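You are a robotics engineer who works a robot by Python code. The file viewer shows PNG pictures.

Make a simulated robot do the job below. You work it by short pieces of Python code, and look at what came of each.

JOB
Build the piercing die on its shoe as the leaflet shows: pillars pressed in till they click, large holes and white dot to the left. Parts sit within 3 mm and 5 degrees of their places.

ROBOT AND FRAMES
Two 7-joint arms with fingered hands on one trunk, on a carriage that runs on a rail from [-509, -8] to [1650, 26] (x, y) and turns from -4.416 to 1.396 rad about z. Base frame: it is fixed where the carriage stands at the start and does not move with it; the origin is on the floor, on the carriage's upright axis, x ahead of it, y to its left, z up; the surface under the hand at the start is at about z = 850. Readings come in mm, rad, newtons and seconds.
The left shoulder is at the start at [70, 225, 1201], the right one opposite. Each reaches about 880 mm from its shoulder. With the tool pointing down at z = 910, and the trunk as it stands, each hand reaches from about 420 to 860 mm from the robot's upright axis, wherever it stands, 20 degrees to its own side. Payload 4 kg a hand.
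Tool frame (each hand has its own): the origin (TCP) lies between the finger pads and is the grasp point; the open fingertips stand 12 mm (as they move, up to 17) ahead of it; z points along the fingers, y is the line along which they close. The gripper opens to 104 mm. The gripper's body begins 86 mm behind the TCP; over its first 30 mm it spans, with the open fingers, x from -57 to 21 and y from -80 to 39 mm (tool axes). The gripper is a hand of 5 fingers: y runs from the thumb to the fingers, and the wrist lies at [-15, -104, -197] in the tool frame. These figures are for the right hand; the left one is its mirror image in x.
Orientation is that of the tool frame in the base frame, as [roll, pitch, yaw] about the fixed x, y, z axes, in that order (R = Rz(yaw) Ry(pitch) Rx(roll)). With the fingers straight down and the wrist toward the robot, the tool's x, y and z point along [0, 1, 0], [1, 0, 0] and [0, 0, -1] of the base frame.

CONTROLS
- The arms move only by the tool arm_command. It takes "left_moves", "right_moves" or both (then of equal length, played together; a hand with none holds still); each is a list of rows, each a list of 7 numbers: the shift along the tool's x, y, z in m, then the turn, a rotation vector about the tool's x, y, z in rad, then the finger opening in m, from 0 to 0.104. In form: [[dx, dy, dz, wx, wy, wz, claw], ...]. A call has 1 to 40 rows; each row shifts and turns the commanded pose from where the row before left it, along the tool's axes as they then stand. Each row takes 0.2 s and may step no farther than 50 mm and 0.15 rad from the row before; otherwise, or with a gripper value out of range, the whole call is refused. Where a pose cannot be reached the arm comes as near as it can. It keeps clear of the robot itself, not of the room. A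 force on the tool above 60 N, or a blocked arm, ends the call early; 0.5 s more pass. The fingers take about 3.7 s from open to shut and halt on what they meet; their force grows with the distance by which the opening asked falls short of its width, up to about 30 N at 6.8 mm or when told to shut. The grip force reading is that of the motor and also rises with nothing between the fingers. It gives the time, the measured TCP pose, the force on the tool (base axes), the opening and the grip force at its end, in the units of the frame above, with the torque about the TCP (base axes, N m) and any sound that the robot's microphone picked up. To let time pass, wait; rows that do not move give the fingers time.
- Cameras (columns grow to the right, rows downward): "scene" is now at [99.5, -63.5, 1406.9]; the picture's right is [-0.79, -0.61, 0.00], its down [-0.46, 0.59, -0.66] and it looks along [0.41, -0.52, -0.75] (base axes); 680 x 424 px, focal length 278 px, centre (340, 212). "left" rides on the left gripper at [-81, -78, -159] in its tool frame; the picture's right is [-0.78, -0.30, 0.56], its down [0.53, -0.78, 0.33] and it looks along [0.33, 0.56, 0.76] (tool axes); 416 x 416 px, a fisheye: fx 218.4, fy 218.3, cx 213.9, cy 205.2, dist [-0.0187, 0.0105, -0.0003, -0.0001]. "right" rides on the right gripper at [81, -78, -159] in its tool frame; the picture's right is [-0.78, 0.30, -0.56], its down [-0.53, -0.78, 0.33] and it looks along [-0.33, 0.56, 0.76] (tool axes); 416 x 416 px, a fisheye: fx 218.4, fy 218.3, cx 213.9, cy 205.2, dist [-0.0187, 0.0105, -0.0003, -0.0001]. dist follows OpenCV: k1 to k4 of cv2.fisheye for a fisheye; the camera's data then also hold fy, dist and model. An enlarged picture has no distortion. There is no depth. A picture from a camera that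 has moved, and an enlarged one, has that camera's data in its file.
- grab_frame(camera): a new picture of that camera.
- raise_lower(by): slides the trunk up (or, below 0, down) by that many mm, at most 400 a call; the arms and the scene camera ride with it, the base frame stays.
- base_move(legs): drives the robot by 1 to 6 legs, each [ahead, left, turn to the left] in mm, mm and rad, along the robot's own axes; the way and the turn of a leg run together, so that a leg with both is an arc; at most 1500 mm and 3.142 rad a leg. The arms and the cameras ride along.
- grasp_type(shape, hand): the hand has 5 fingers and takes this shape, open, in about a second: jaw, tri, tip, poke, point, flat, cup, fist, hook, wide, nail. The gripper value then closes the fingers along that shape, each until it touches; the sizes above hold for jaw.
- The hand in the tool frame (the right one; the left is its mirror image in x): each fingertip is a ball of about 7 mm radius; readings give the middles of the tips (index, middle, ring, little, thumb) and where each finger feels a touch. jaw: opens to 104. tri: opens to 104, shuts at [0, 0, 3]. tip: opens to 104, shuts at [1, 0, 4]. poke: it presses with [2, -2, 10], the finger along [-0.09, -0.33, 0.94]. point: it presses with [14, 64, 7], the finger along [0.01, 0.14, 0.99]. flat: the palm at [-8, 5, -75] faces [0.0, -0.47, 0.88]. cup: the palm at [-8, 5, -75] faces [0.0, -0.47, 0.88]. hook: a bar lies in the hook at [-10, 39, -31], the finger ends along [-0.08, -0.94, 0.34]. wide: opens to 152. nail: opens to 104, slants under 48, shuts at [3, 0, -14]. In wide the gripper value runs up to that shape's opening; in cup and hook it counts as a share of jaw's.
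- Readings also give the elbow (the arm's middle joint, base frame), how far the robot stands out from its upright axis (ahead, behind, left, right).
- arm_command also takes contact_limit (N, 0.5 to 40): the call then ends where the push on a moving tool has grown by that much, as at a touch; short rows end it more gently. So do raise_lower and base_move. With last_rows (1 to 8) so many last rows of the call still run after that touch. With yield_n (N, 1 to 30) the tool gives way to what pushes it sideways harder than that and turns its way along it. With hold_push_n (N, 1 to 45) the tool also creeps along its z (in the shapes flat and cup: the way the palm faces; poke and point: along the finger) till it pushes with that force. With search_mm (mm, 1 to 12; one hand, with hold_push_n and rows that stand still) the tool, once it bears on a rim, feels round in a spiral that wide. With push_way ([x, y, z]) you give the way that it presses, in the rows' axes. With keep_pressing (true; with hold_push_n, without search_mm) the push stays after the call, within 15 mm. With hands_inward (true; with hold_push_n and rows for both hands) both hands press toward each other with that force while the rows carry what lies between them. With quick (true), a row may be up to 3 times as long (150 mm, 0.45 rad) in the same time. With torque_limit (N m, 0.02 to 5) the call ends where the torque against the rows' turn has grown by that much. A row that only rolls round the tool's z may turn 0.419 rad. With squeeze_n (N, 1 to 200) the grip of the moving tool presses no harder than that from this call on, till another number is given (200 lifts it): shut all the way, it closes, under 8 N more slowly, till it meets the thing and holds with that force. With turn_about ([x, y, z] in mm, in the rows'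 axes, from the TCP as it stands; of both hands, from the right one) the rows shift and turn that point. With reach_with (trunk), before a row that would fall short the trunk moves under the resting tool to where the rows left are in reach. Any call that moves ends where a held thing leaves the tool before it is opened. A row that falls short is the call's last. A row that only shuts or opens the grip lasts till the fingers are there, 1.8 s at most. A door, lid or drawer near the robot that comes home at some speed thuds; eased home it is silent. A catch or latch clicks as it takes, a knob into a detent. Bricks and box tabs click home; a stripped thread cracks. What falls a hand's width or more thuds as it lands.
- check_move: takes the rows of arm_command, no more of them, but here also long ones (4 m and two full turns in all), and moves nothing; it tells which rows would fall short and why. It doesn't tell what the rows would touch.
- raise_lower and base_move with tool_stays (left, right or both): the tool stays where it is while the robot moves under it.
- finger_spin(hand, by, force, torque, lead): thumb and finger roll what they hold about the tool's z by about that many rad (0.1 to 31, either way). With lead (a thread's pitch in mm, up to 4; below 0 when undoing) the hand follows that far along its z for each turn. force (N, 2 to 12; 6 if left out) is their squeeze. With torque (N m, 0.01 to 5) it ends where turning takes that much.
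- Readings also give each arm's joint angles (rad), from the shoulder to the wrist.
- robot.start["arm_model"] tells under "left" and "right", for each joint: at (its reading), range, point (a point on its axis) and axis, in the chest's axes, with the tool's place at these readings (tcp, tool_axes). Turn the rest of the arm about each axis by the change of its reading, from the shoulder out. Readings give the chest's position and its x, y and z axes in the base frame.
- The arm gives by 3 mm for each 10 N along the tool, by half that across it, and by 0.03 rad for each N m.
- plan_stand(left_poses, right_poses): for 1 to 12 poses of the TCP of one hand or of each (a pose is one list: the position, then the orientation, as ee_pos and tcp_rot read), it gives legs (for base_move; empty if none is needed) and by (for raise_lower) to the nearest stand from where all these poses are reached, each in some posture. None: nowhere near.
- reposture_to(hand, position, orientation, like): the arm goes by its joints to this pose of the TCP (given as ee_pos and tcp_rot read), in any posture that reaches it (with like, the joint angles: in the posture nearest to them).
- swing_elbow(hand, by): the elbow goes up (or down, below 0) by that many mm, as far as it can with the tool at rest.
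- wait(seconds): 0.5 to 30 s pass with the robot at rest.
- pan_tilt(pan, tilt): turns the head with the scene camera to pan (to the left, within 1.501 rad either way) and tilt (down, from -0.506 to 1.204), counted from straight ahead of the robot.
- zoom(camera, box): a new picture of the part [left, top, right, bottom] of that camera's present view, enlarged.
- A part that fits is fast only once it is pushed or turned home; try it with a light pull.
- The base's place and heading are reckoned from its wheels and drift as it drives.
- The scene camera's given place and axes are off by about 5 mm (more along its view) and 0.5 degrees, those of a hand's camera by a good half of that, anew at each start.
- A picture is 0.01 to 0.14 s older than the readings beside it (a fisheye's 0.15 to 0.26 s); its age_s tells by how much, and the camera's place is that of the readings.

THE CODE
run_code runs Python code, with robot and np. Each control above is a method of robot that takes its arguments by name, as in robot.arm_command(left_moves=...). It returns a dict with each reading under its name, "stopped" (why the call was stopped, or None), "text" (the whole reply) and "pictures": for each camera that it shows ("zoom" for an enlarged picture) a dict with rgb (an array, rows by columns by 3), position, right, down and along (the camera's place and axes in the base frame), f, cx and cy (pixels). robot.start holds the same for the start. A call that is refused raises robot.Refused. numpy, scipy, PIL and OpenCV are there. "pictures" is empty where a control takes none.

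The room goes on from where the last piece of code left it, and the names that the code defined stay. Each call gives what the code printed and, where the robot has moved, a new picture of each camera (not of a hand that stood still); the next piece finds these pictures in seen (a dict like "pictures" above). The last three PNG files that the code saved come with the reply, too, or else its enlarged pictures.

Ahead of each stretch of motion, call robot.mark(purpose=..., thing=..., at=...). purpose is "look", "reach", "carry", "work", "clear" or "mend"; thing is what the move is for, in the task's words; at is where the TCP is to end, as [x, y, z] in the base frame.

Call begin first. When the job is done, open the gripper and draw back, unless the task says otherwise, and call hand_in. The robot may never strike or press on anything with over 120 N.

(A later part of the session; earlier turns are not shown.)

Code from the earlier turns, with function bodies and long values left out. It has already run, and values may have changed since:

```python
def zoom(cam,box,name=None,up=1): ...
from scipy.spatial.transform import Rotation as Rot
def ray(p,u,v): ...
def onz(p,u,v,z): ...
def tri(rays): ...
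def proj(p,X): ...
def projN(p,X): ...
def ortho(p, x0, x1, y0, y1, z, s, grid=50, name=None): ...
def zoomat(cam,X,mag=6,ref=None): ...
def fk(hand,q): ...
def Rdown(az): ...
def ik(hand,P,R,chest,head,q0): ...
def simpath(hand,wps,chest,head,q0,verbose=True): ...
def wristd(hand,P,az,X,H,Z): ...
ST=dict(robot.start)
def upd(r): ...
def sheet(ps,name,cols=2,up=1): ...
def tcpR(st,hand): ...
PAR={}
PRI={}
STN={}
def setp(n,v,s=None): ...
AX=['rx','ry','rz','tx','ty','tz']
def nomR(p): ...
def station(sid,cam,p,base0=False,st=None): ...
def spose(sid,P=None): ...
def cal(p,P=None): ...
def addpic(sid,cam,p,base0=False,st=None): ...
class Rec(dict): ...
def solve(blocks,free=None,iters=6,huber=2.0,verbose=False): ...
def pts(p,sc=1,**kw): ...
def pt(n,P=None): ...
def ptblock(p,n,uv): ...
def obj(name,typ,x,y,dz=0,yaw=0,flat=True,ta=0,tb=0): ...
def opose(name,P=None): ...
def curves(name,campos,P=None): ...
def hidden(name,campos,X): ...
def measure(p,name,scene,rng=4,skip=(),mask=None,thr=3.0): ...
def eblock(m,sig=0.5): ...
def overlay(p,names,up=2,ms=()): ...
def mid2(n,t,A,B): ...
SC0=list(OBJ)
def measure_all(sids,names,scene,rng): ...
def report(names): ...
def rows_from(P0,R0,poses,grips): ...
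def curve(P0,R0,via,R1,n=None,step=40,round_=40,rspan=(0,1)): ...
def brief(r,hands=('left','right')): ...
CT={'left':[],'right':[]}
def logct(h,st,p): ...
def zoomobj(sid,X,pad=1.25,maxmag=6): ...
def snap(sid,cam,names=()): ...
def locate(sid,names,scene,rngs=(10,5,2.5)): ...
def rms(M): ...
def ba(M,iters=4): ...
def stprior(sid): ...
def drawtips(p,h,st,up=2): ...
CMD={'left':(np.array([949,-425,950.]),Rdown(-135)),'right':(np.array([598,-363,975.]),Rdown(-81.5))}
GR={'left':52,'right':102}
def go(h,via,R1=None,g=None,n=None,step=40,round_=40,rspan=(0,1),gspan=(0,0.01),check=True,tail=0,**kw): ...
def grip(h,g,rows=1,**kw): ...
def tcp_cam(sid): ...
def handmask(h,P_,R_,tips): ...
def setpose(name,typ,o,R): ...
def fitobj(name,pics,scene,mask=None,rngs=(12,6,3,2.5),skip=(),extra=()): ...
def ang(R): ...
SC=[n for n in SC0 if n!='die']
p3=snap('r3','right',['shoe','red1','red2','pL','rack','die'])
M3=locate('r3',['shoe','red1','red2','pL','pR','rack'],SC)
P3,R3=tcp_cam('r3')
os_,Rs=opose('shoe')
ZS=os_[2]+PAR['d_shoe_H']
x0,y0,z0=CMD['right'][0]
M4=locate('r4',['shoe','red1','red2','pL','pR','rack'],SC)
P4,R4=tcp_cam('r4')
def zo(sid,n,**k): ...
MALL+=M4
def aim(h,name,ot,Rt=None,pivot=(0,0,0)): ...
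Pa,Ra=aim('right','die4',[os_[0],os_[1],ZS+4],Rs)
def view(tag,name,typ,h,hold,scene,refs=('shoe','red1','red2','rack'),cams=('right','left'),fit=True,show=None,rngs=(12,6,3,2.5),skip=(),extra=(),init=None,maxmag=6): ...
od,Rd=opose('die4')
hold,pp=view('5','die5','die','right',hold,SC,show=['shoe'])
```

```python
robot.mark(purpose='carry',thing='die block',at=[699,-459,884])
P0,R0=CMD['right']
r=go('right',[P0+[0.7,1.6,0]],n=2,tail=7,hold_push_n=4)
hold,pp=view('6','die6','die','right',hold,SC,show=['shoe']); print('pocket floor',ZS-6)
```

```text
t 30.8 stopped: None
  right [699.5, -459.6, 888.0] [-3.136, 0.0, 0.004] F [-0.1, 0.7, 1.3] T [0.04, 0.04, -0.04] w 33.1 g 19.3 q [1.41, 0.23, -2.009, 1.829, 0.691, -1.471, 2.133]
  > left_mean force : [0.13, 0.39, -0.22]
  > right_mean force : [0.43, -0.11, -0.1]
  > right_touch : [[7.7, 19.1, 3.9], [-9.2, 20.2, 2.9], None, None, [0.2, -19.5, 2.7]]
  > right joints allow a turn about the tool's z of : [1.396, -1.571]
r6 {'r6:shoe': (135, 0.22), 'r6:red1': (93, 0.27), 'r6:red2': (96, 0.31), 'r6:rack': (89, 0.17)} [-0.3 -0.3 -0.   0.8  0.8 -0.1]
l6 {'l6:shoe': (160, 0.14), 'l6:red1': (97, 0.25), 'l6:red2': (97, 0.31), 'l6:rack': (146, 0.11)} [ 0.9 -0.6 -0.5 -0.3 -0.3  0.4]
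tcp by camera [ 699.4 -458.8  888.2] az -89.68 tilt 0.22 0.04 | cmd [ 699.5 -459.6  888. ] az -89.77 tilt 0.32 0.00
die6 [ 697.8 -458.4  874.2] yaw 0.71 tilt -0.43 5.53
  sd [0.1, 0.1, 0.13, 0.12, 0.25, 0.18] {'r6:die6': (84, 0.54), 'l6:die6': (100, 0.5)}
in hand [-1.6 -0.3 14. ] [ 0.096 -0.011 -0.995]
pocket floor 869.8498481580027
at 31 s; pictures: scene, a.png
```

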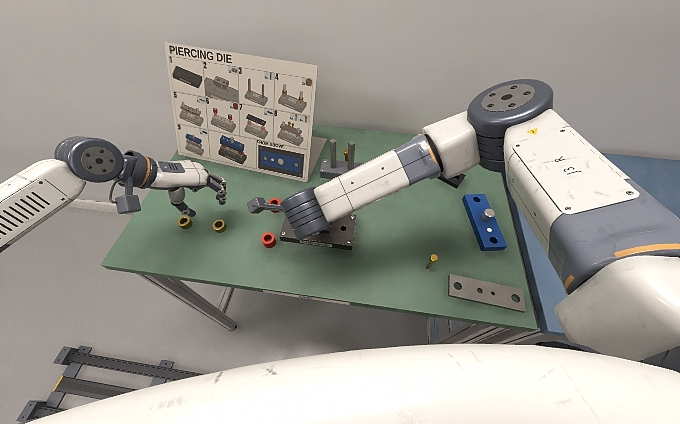

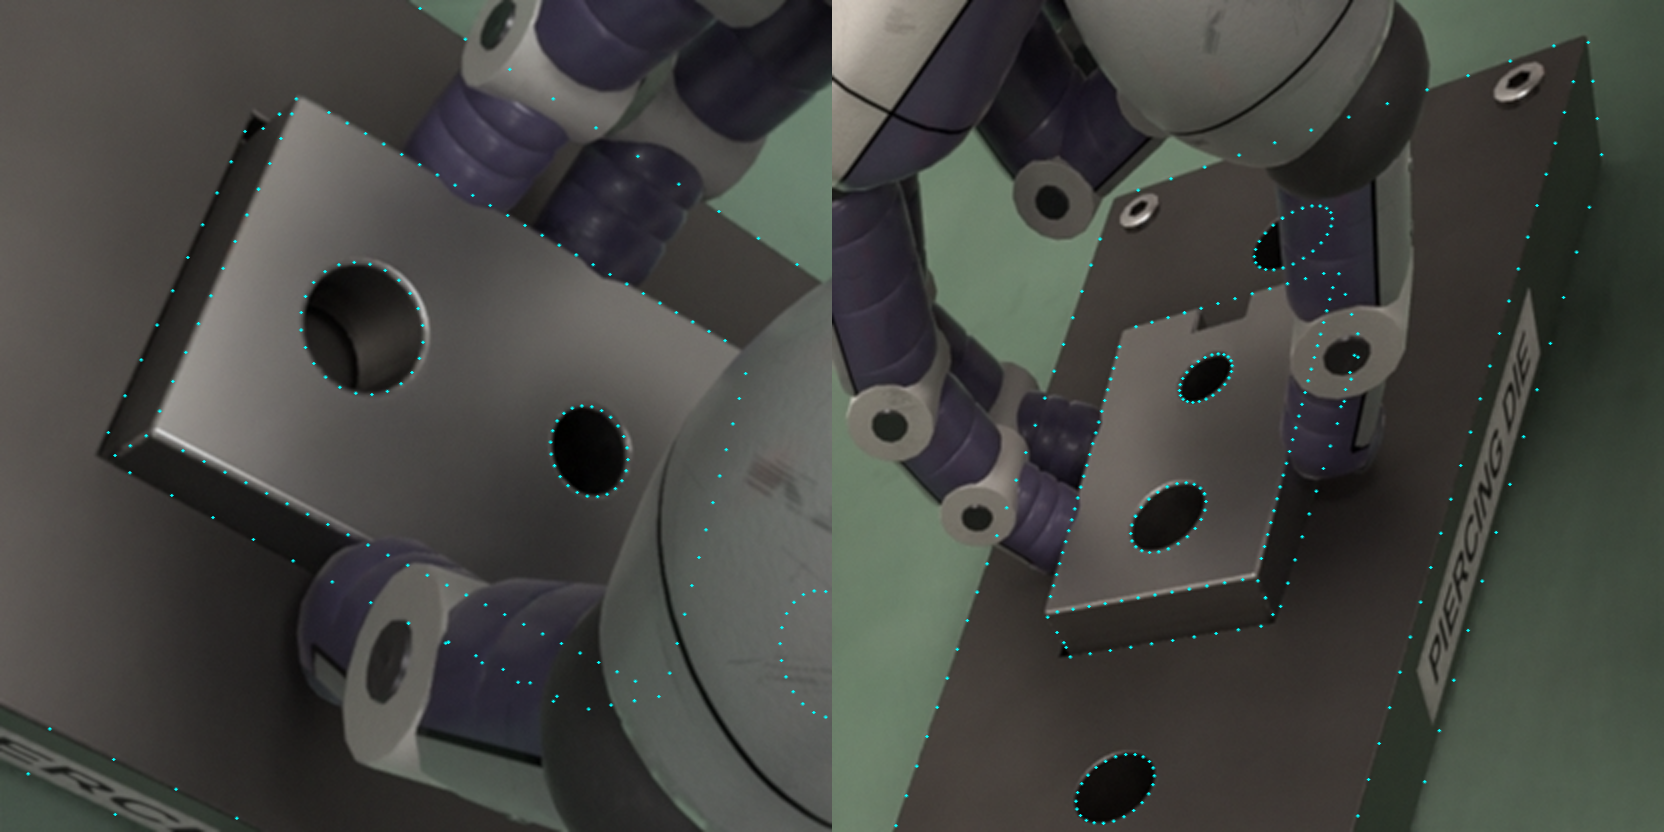

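```python
P0,R0=CMD['right']
r=go('right',[P0+[1.4,-0.3,0]],n=2,tail=6,hold_push_n=4)
hold,pp=view('7','die7','die','right',hold,SC,show=['shoe'],rngs=(20,12,6,3,2.5)); print('pocket floor',ZS-6)
```

```text
t 32.5 stopped: None
  right [699.9, -459.6, 887.9] [-3.138, 0.0, 0.004] F [-0.3, 0.3, 2.8] T [-0.02, 0.08, -0.03] w 33.1 g 19.9 q [1.408, 0.229, -2.009, 1.827, 0.689, -1.473, 2.133]
  > left_mean force : [-0.16, 0.18, -0.33]
  > right_mean force : [-0.43, -0.3, 1.21]
  > right_touch : [[7.8, 19.2, 4.0], [-9.9, 19.9, 2.8], None, None, [0.1, -20.6, 3.1]]
  > right joints allow a turn about the tool's z of : [1.396, -1.571]
r7 {'r7:shoe': (134, 0.22), 'r7:red1': (92, 0.22), 'r7:red2': (96, 0.29), 'r7:rack': (91, 0.12)} [-0.1 -0.3 -0.5  0.8  0.8  0.1]
l7 {'l7:shoe': (165, 0.14), 'l7:red1': (97, 0.23), 'l7:red2': (97, 0.28), 'l7:rack': (146, 0.11)} [ 1.  -0.8 -0.7 -0.2 -0.3  0.3]
tcp by camera [ 699.9 -458.9  887.7] az -89.68 tilt 0.21 0.04 | cmd [ 699.9 -459.6  887.9] az -89.77 tilt 0.21 0.00
die7 [ 697.8 -458.5  873.5] yaw 0.66 tilt -0.38 6.64
  sd [0.11, 0.11, 0.13, 0.12, 0.26, 0.18] {'r7:die7': (85, 0.55), 'l7:die7': (100, 0.54)}
in hand [-2.1 -0.3 14.2] [ 0.115 -0.01  -0.993]
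pocket floor 869.8498481580027
at 33 s; pictures: scene, a.png
```

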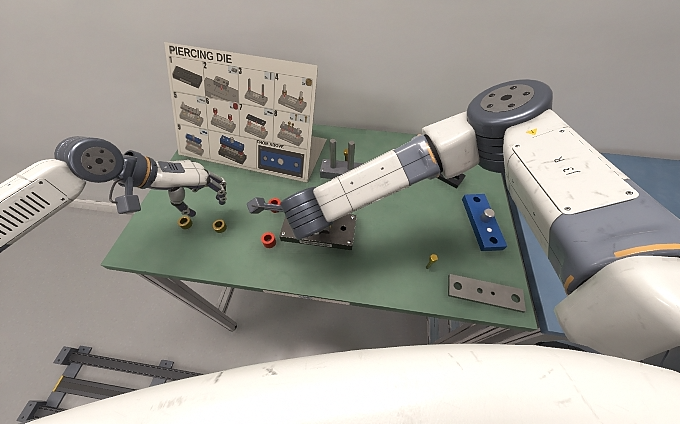

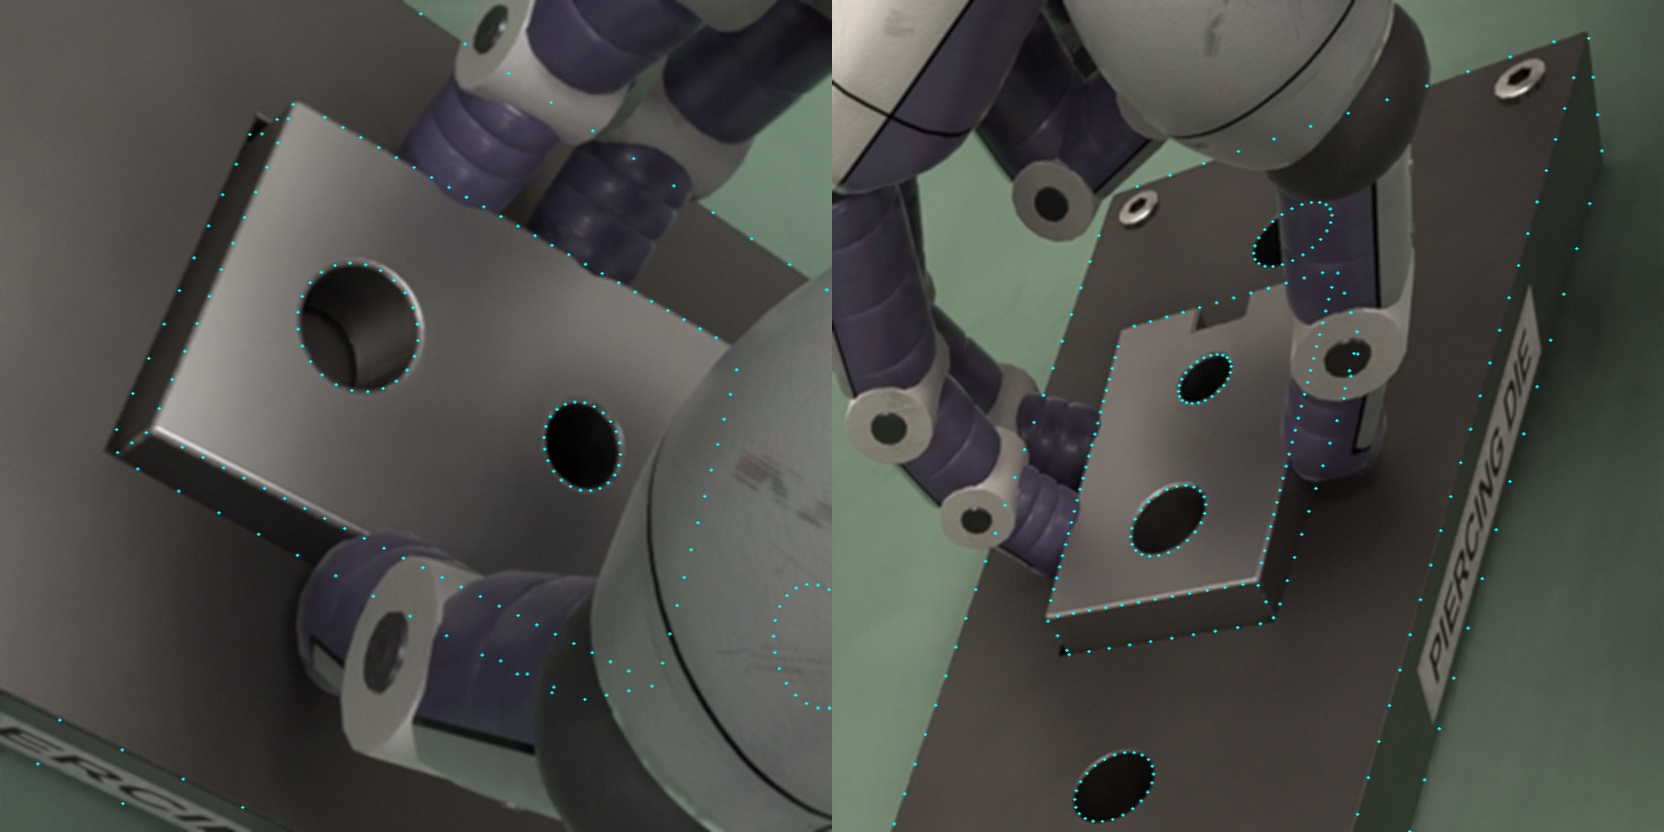

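```python
P0,R0=CMD['right']
r=go('right',[P0+[2.2,-0.5,0]],n=3,tail=6,hold_push_n=4)
hold,pp=view('8','die8','die','right',hold,SC,show=['shoe'],rngs=(25,20,12,6,3,2.5)); print('pocket floor',ZS-6)
```

```text
t 34.5 stopped: None
  right [699.7, -459.7, 886.8] [3.141, -0.002, -0.001] F [-4.9, -0.4, 1.8] T [-0.13, 0.0, -0.09] w 32.9 g 20.0 q [1.403, 0.225, -2.007, 1.819, 0.686, -1.473, 2.135]
  > left_mean force : [0.21, -0.21, -0.15]
  > right_mean force : [-3.98, 0.19, 1.14]
  > right_touch : [[8.2, 21.5, 5.5], [-10.5, 19.7, 3.2], None, None, [-1.7, -21.1, 3.1]]
  > right joints allow a turn about the tool's z of : [1.396, -1.571]
r8 {'r8:shoe': (132, 0.25), 'r8:red1': (91, 0.28), 'r8:red2': (96, 0.35), 'r8:rack': (93, 0.16)} [ 0.8 -0.5 -1.1  1.   0.2 -0.9]
l8 {'l8:shoe': (161, 0.19), 'l8:red1': (97, 0.29), 'l8:red2': (97, 0.27), 'l8:rack': (144, 0.1)} [ 1.3  2.  -0.8  1.3 -0.5 -0.2]
tcp by camera [ 700.7 -459.7  886.3] az -89.92 tilt 0.10 -0.05 | cmd [ 699.7 -459.7  886.8] az -90.06 tilt -0.03 -0.11
die8 [ 698.8 -459.4  871.5] yaw 1.01 tilt -0.88 2.10
  sd [0.11, 0.11, 0.13, 0.12, 0.25, 0.17] {'r8:die8': (81, 0.73), 'l8:die8': (99, 0.5)}
in hand [-1.9 -0.3 14.8] [ 0.038 -0.017 -0.999]
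pocket floor 869.8498481580027
at 35 s; pictures: scene, a.png
```

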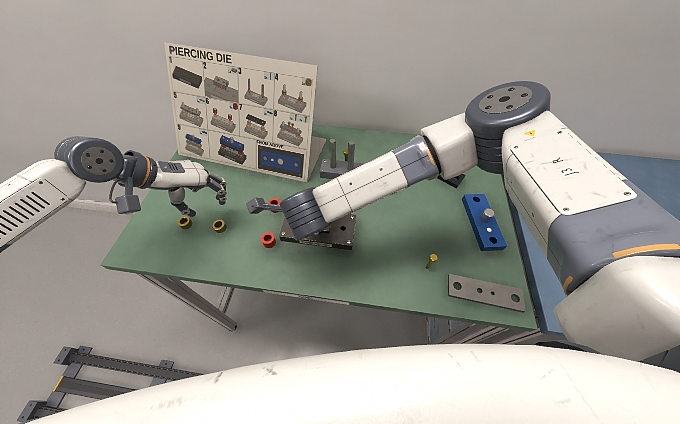

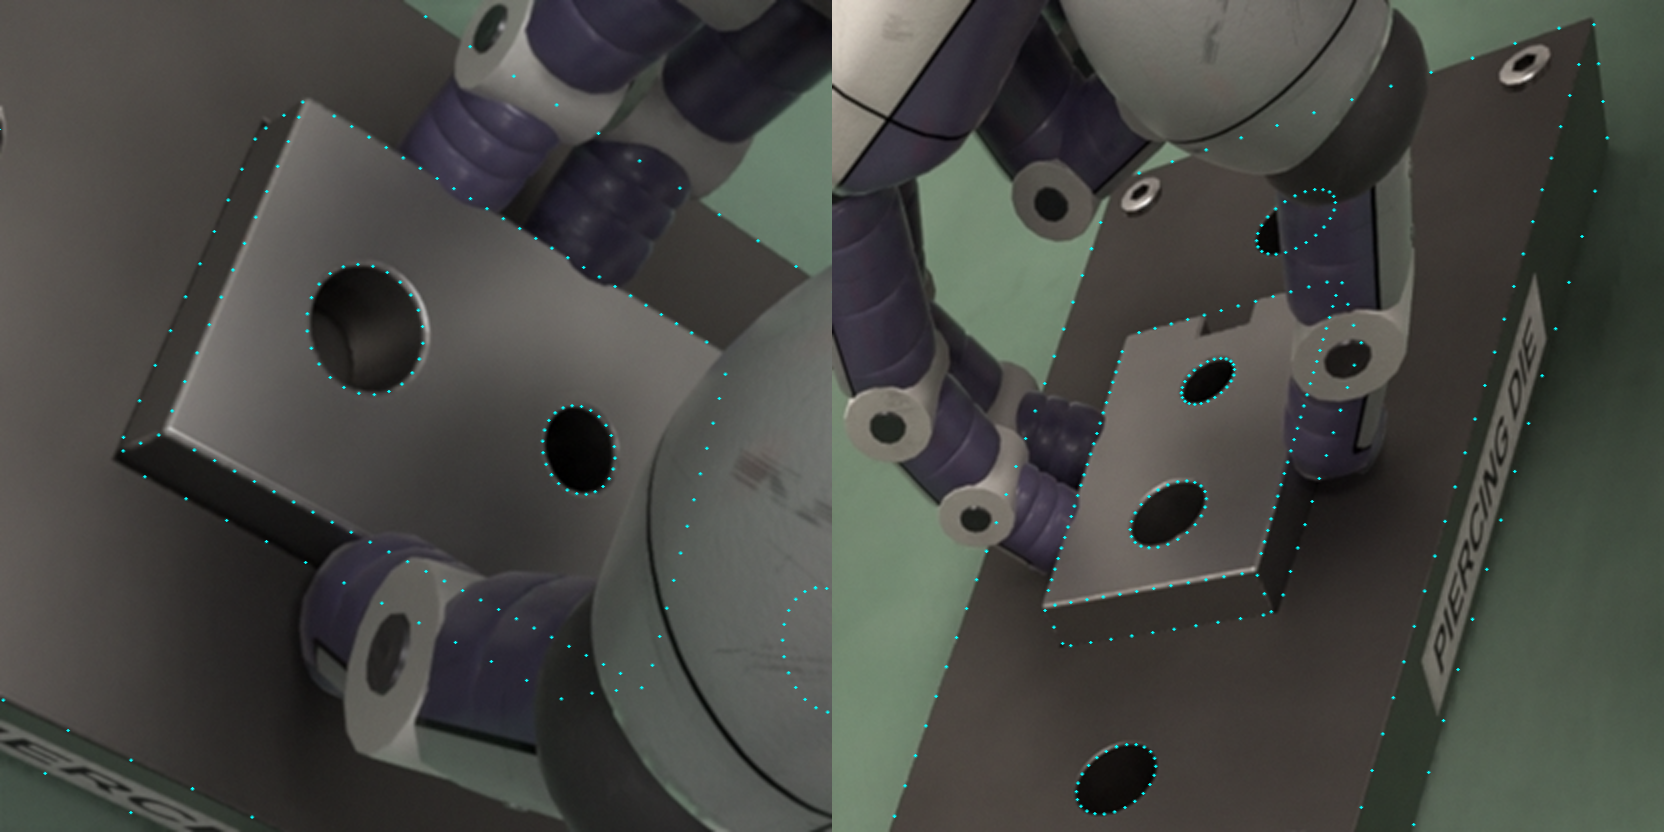

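```python
robot.mark(purpose='clear',thing='die block',at=[699,-460,930])
grip('right',48)
P0,R0=CMD['right']; op,_=opose('pR')
robot.mark(purpose='reach',thing='pillar',at=[float(op[0]),float(op[1]),939])
go('right',[P0+[-1,0,60],(op[0],op[1]+70,1012),(op[0],op[1],1012),(op[0],op[1],990)],Rdown(-75),g=38,gspan=(0.3,0.6),rspan=(0.1,0.85),round_=[30,40,11],tail=1)
def look(sid,cam,refs,scene,use=None):
    ps=snap(sid,cam,refs); Mx=locate(sid,use or [r for r in refs if isinstance(r,str)],scene); print(sid,rms(Mx),stprior(sid)(PAR).round(1))
    if cam!='scene': P_,R_=tcp_cam(sid); print('tcp by camera',P_.round(1),ang(R_),'| cmd',CMD[cam][0].round(1),ang(CMD[cam][1]))
    return ps,Mx
p9,M9=look('r9','right',['pL','pR','rack','shoe','red2','puL'],SC)
q9,Ml9=look('l9','left',['shoe','red1','red2','rack'],SC)
s9,Ms9=look('s9','scene',['shoe','red1','b2','strip'],SC)
setpose('dieF','die',np.array([os_[0],os_[1],ZS-6]),Rs)
pp=[zo(s,'dieF') for s in ('l9','s9')]; fitobj('dieF',pp,SC); report(['pR'])
sheet([overlay(p,['dieF'],1) for p in pp]+[drawtips(p9[1],'right',ST,1),overlay(p9[5],['puL'],1)],'a.png')
```

```text
t 36.7 stopped: None
  right [699.3, -459.7, 887.0] [3.139, -0.002, -0.002] F [-0.3, -0.7, 0.2] T [0.02, 0.04, -0.03] w 48.2 g 0.0 q [1.403, 0.227, -2.005, 1.822, 0.684, -1.478, 2.138]
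  > left_mean force : [-0.15, 0.0, 0.15]
  > right_mean force : [-0.45, 0.02, -0.34]
  > right joints allow a turn about the tool's z of : [1.396, -1.571]
  tips [[9.5, 30.9, 3.8], [-7.8, 30.6, 3.6], [-0.5, -32.0, 3.1]]
t 39.2 stopped: None
  right [651.3, -661.2, 987.9] [-3.134, -0.003, 0.27] F [0.0, 1.1, 0.3] T [0.0, 0.06, 0.01] w 37.4 g 0.0 q [1.607, 0.49, -1.908, 1.496, 0.979, -0.988, 1.306]
  > right joints allow a turn about the tool's z of : [1.745, -1.92]
r9 {'r9:pL': (74, 0.37), 'r9:pR': (65, 0.37), 'r9:rack': (130, 0.24), 'r9:shoe': (132, 0.28), 'r9:red2': (96, 0.22), 'r9:puL': (69, 0.96)} [1.4 0.8 8.4 3.6 2.  0.1]
tcp by camera [ 651.6 -660.1  993. ] az -74.64 tilt 0.77 0.11 | cmd [ 646.5 -660.   990. ] az -75.00 tilt 0.00 0.00
l9 {'l9:shoe': (182, 0.13), 'l9:red1': (97, 0.21), 'l9:red2': (97, 0.24), 'l9:rack': (147, 0.08)} [-0.2 -0.1 -0.2  0.3  1.   0.9]
tcp by camera [ 949.1 -424.6  950.9] az -134.98 tilt -0.02 0.02 | cmd [ 949. -425.  950.] az -135.00 tilt 0.00 -0.00
s9 {'s9:shoe': (183, 0.23), 's9:red1': (97, 0.18), 's9:b2': (94, 0.35), 's9:strip': (204, 0.17)} [ 1.2 -0.4  0.3  0.5  0.3  0.6]
dieF [ 699.  -459.2  870.2] yaw 0.88 tilt -0.84 0.21
  sd [0.07, 0.08, 0.07, 0.14, 0.21, 0.16] {'l9:dieF': (126, 0.44), 's9:dieF': (130, 0.2)}
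pR [ 646.5 -660.   855.1] yaw -0.00 tilt 0.03 0.03
at 39 s; pictures: scene, right, a.png
```

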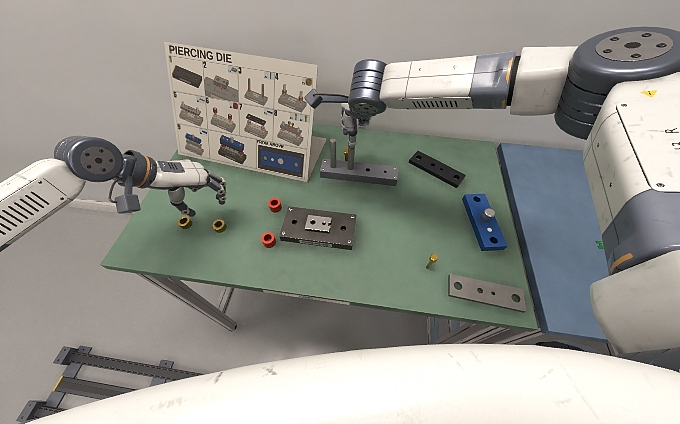

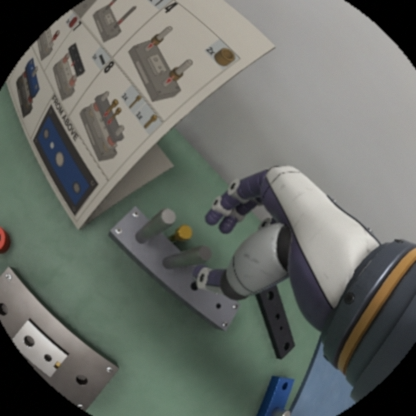

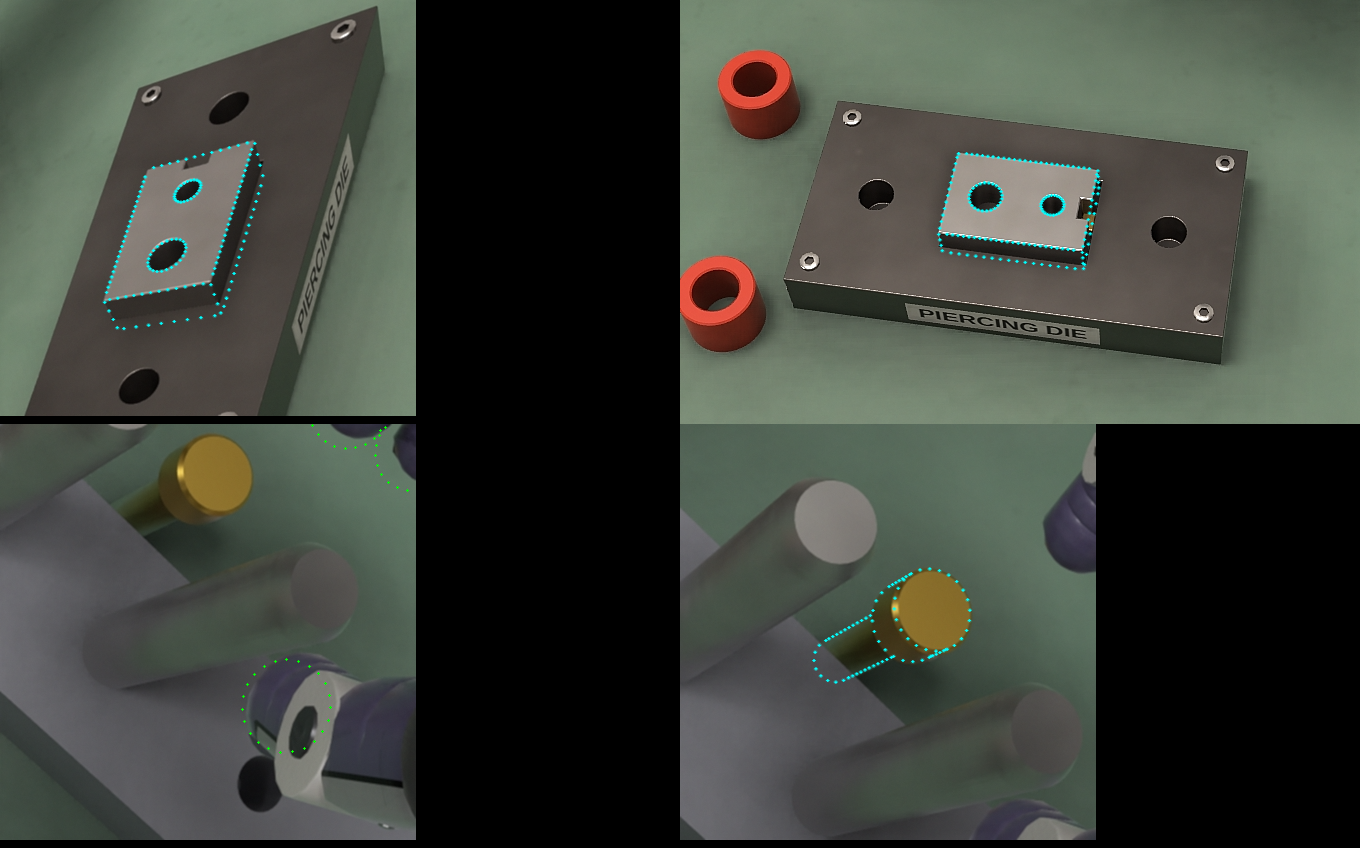

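```python
SC=SC+['dieF']
def resync(h,P=None,R=None):
    P_,R_=tcpR(ST,h); CMD[h]=(P_ if P is None else P,R_ if R is None else R)
def go(h,via,R1=None,g=None,n=None,step=40,round_=40,rspan=(0,1),gspan=(0,0.01),check=True,tail=0,**kw):
    P0,R0=CMD[h]; R1=R0 if R1 is None else R1; g=GR[h] if g is None else g
    c_=curve(P0,R0,via,R1,n,step,round_,rspan); c_+=[c_[-1]]*tail
    gs=np.interp(np.arange(1,len(c_)+1)/len(c_),gspan,[GR[h],g])
    rows=rows_from(P0,R0,c_,gs)
    if check:
        t_=robot.check_move(**{h+'_moves':rows})['text']
        if 'would fall short' in t_: print(t_); raise RuntimeError('falls short')
    r=upd(robot.arm_command(**{h+'_moves':rows},**kw)); GR[h]=g
    Pe,Re=c_[-1]; Pm,Rm=tcpR(r,h)
    if 'search_mm' in kw or 'yield_n' in kw: CMD[h]=(Pm,Rm)
    elif r['stopped'] or 'hold_push_n' in kw:
        CMD[h]=(np.array([Pe[0],Pe[1],Pm[2]]),Re) if np.linalg.norm((Pe-Pm)[:2])<3 else (Pm,Rm)
    else: CMD[h]=(Pe,Re)
    brief(r,[h]); return r
resync('right')
Rg=Rdown(-75); G=np.array([op[0],op[1],938.7])-Rg@[0,0.8,0]
go('right',[G+[0,0,42],G],Rg,n=6,round_=4,rspan=(0,0.4),tail=2)
```

```text
t 40.9 stopped: None
  right [644.7, -659.7, 936.8] [3.14, 0.001, 0.256] F [-0.1, 1.2, 0.3] T [-0.05, 0.02, 0.03] w 37.4 g 0.1 q [1.529, 0.48, -1.948, 1.47, 0.874, -0.932, 1.386]
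  > left_mean force : [-0.33, -0.25, 0.04]
  > right_mean force : [-0.01, -0.13, -0.38]
  > right joints allow a turn about the tool's z of : [1.745, -0.524]
at 41 s; pictures: scene, right
```

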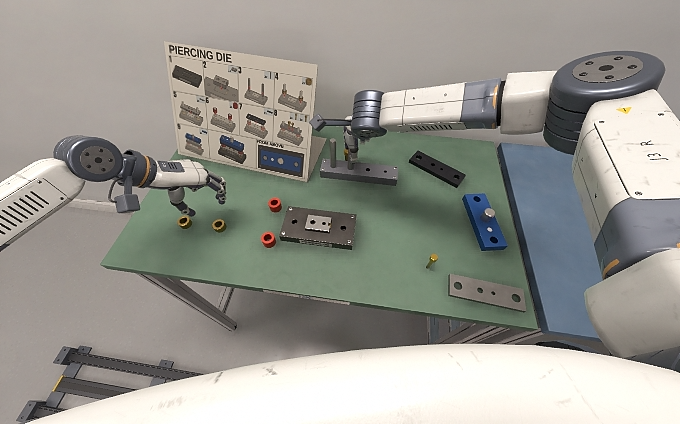

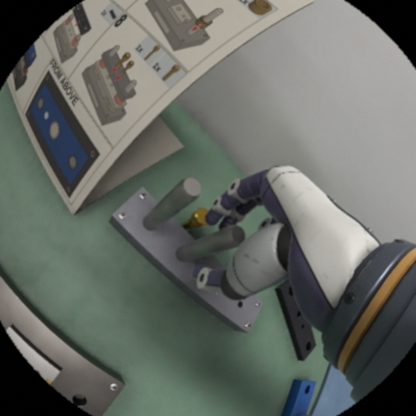

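```python
p10,M10=look('r10','right',['pL','pR','rack','shoe','puL'],SC,use=['pL','pR','rack','shoe'])
P_,R_=tcp_cam('r10'); print('pillar in tool',(R_.T@(np.array([op[0],op[1],935])-P_)).round(1), ST['right_fingertips'])
sheet([drawtips(p10[1],'right',ST,2),overlay(p10[1],['pR','rack'],2)],'a.png')
```

```text
r10 {'r10:pL': (72, 0.32), 'r10:pR': (69, 0.45), 'r10:rack': (121, 0.14), 'r10:shoe': (96, 0.19)} [-0.   1.  -0.7  0.4  1.   0.5]
tcp by camera [ 644.9 -659.3  937.1] az -75.25 tilt 0.02 -0.00 | cmd [ 646.3 -659.2  938.7] az -75.00 tilt -0.00 -0.00
pillar in tool [1.4 1.  2.1] [[7.7, 26.1, 4.2], [-7.8, 26.0, 4.2], [-25.1, -7.4, -55.4], [-36.0, -9.6, -61.1], [-0.3, -26.9, 3.2]]
at 41 s; pictures: a.png
```

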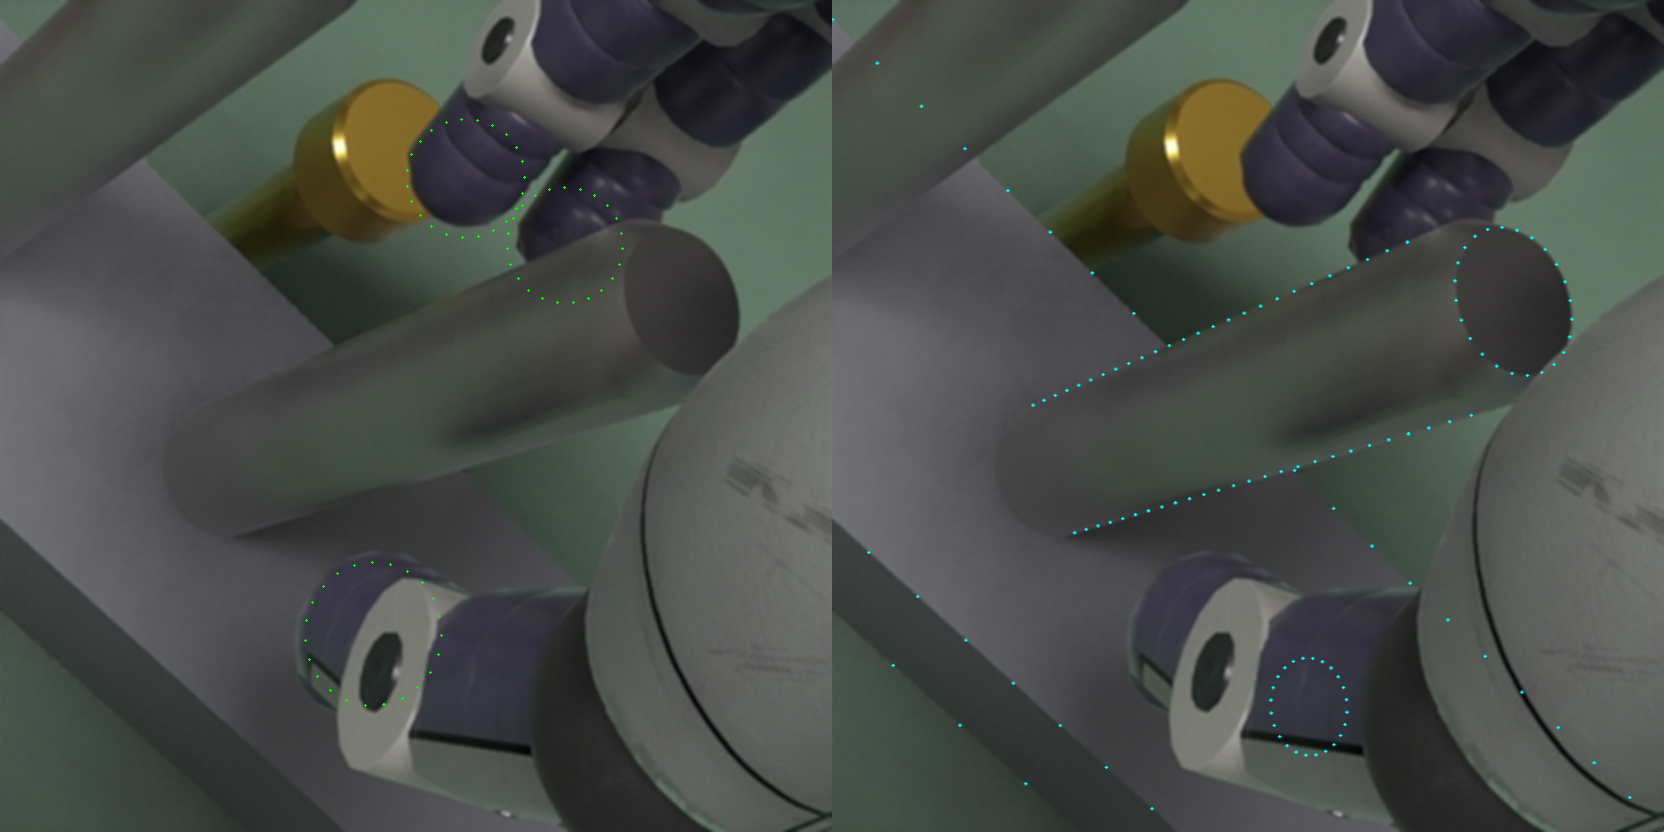

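```python
def close(h,shift=(0,0,0),sq=30,g=0):
    s=np.array(shift,float); rows=[[*map(float,s/1000),0,0,0,g/1000],[0,0,0,0,0,0,g/1000]]
    r=upd(robot.arm_command(**{h+'_moves':rows},squeeze_n=sq)); GR[h]=g; CMD[h]=(CMD[h][0]+CMD[h][1]@s,CMD[h][1]); brief(r,[h]); print('  tips',[r[h+'_fingertips'][i] for i in (0,1,4)]); return r
r=close('right',(1.3,0,0),30)
hR=os_+Rs@[-62,0,PAR['d_shoe_H']]; hL=os_+Rs@[62,0,PAR['d_shoe_H']]; print(hR.round(1),hL.round(1))
if r['right_gripper_force']>10 and r['right_grip_width']>5:
    robot.mark(purpose='carry',thing='pillar',at=[float(hR[0]),float(hR[1]),950])
    P0,R0=CMD['right']; d=hR-np.array([op[0],op[1],hR[2]])
    r=go('right',[P0+[0,0,30]],n=4)
    if not r['stopped']:
        go('right',[P0+[0,0,48],P0+d+[0,0,48],P0+d+[0,0,29]],step=30,round_=15,tail=3)
```

```text
t 41.8 stopped: None
  right [645.2, -659.1, 937.9] [3.14, 0.001, 0.256] F [0.4, -0.1, 0.5] T [-0.01, -0.01, -0.02] w 14.5 g 0.0 q [1.529, 0.478, -1.946, 1.468, 0.874, -0.932, 1.388]
  > right_touch : [[5.5, 7.8, 5.0], None, None, None, None]
  > right joints allow a turn about the tool's z of : [1.745, -0.524]
  tips [[8.8, 12.6, 5.3], [-8.4, 14.3, 3.9], [0.5, -15.9, 3.0]]
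[ 636.6 -459.9  875.8] [ 760.6 -458.1  875.9]
at 42 s; pictures: scene, right
```

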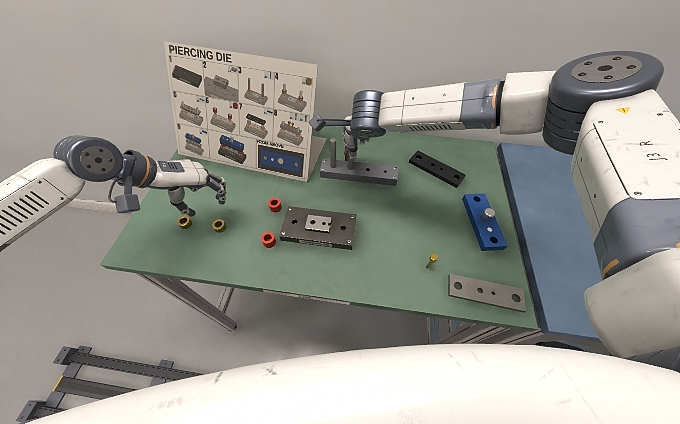

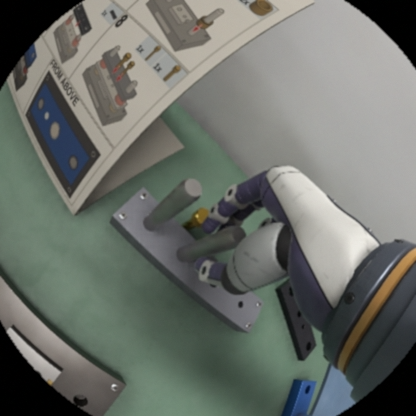

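```python
def close(h,shift=None,sq=30,g=0):
    rows=[[0,0,0,0,0,0,g/1000]]
    if shift is not None:
        s=np.array(shift,float); rows=[[*map(float,s/1000),0,0,0,(GR[h]-4)/1000]]+rows; CMD[h]=(CMD[h][0]+CMD[h][1]@s,CMD[h][1])
    r=upd(robot.arm_command(**{h+'_moves':rows},squeeze_n=sq)); GR[h]=g; brief(r,[h]); print('  tips',[r[h+'_fingertips'][i] for i in (0,1,4)]); return r
r=grip('right',0)
if r['right_gripper_force']>10 and r['right_grip_width']>5:
    robot.mark(purpose='carry',thing='pillar',at=[float(hR[0]),float(hR[1]),950])
    P0,R0=CMD['right']; d=hR-np.array([op[0],op[1],hR[2]])
    r=go('right',[P0+[0,0,50],P0+d+[0,0,50],P0+d+[0,0,29]],step=22,round_=15,tail=3)
```

```text
t 42.6 stopped: None
  right [645.3, -659.1, 937.4] [3.14, 0.001, 0.256] F [1.0, 0.2, -0.2] T [0.03, 0.04, 0.03] w 8.2 g 20.9 q [1.529, 0.478, -1.948, 1.468, 0.874, -0.932, 1.388]
  > left_mean force : [-0.14, 0.0, 0.14]
  > right_mean force : [0.28, -0.5, 0.34]
  > right_touch : [[7.0, 5.6, 3.7], [-4.9, 7.9, 4.9], None, None, [0.0, -8.5, 3.1]]
  > right joints allow a turn about the tool's z of : [1.745, -0.524]
  tips [[10.3, 9.3, 4.5], [-8.7, 10.5, 5.0], [-0.2, -13.0, 3.3]]
t 45.5 stopped: stopped in row 13 (right hand): the held thing left the tool; the commanded pose is now the measured one
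  right [636.8, -469.8, 985.1] [3.138, 0.001, 0.256] F [0.0, 0.8, 0.3] T [-0.02, 0.01, 0.02] w 0.0 g 18.3 q [1.59, 0.55, -1.943, 2.149, 0.719, -1.375, 1.831]
  > right joints allow a turn about the tool's z of : [1.396, -1.047]
  > stopped in row 13 (right hand) : the held thing left the tool; the commanded pose is now the measured one
at 46 s; pictures: scene, right
```

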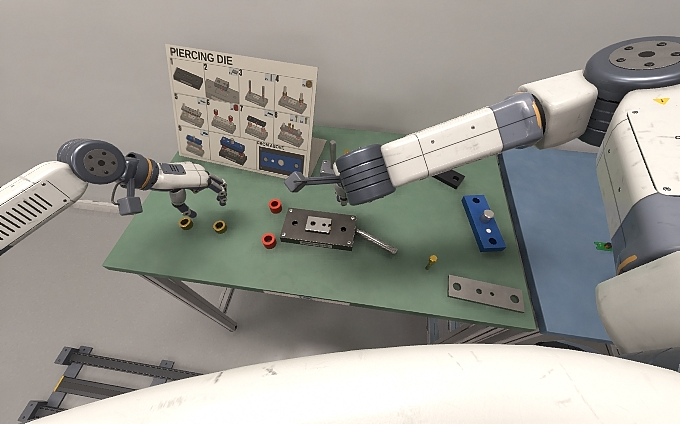

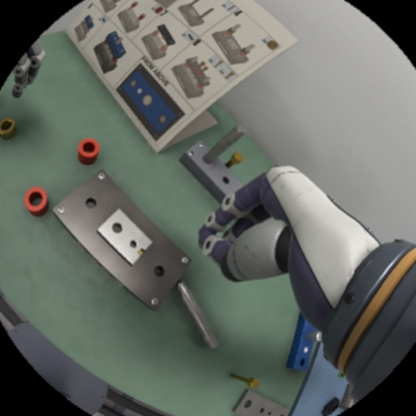

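```python
print(ST['text'])
SC=[n for n in SC if n!='pR']
s11,Ms11=look('s11','scene',['shoe','red1','b2','strip','puS',[[610,-460,860],[500,-400,860]]],SC)
p11,M11=look('r11','right',['shoe','red1','red2','pL','puS',[[620,-470,860],[490,-390,860]],'puL'],SC)
sheet([s11[-1]],'a.png',1,2); sheet([p11[-2],overlay(p11[-1],SC,1)],'b.png',2,2); sheet([overlay(s11[0],SC,1),overlay(s11[4],SC,1)],'c.png')
```

```text
time_s: 45.5
left_ee_pos: [947.2, -424.2, 952.0]
left_tcp_rot: [3.14, 0.0, -0.785]
left_ft_force: [0.8, 0.7, 0.0]
left_wrist_torque: [0.04, -0.01, 0.02]
left_grip_width: 51.3
left_gripper_force: 0.0
left_shape: tri
left_fingertips: [[-8.0, 32.9, 4.3], [8.9, 33.6, 4.1], [25.3, -7.0, -55.2], [36.0, -8.2, -60.7], [0.1, -33.8, 3.0]]
left_joint angles: [0.846, 1.042, -1.028, 1.749, 1.548, -0.958, -0.571]
left_elbow: [1120.4, -52.3, 1166.5]
right_ee_pos: [636.8, -469.8, 985.1]
right_tcp_rot: [3.138, 0.001, 0.256]
right_ft_force: [0.0, 0.8, 0.3]
right_wrist_torque: [-0.02, 0.01, 0.02]
right_grip_width: 0.0
right_gripper_force: 18.3
right_shape: tri
right_fingertips: [[10.1, 5.5, 5.5], [-8.8, 2.9, 3.6], [-25.0, -7.4, -56.6], [-36.2, -8.5, -62.2], [2.3, -4.9, 4.3]]
right_joint angles: [1.59, 0.55, -1.943, 2.149, 0.719, -1.375, 1.831]
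right_elbow: [304.6, -453.2, 1284.2]
right joints allow a turn about the tool's z of: [1.396, -1.047]
trunk travel left (down, up): [-780.0, 160.0]
robot x, y, heading: [569.3, 4.8, -1.278]
stands out: [590.0, 472.0, 1288.0, 1283.0]
chest position: [568.6, 9.1, 1284.8]
chest axes: [[0.2856, -0.9584, 0.0], [0.9584, 0.2856, -0.0001], [0.0001, 0.0001, 1.0]]
head pan, tilt: [-0.12, 0.979]
stopped in row 13 (right hand): the held thing left the tool; the commanded pose is now the measured one
s11 {'s11:shoe': (179, 0.21), 's11:red1': (97, 0.14), 's11:b2': (96, 0.37), 's11:strip': (204, 0.18), 's11:puS': (82, 0.42)} [ 0.9 -0.4  0.3  0.5  0.2  0.6]
r11 {'r11:shoe': (167, 0.22), 'r11:red1': (96, 0.19), 'r11:red2': (97, 0.21), 'r11:pL': (74, 0.22), 'r11:puS': (83, 0.59), 'r11:puL': (62, 0.77)} [ 0.5 -1.6 -0.4 -0.4 -0.2  0. ]
tcp by camera [ 637.2 -469.8  984.8] az -75.25 tilt -0.10 -0.03 | cmd [ 636.8 -469.8  985.1] az -75.33 tilt -0.21 0.00
at 46 s; pictures: a.png, b.png, c.png
```

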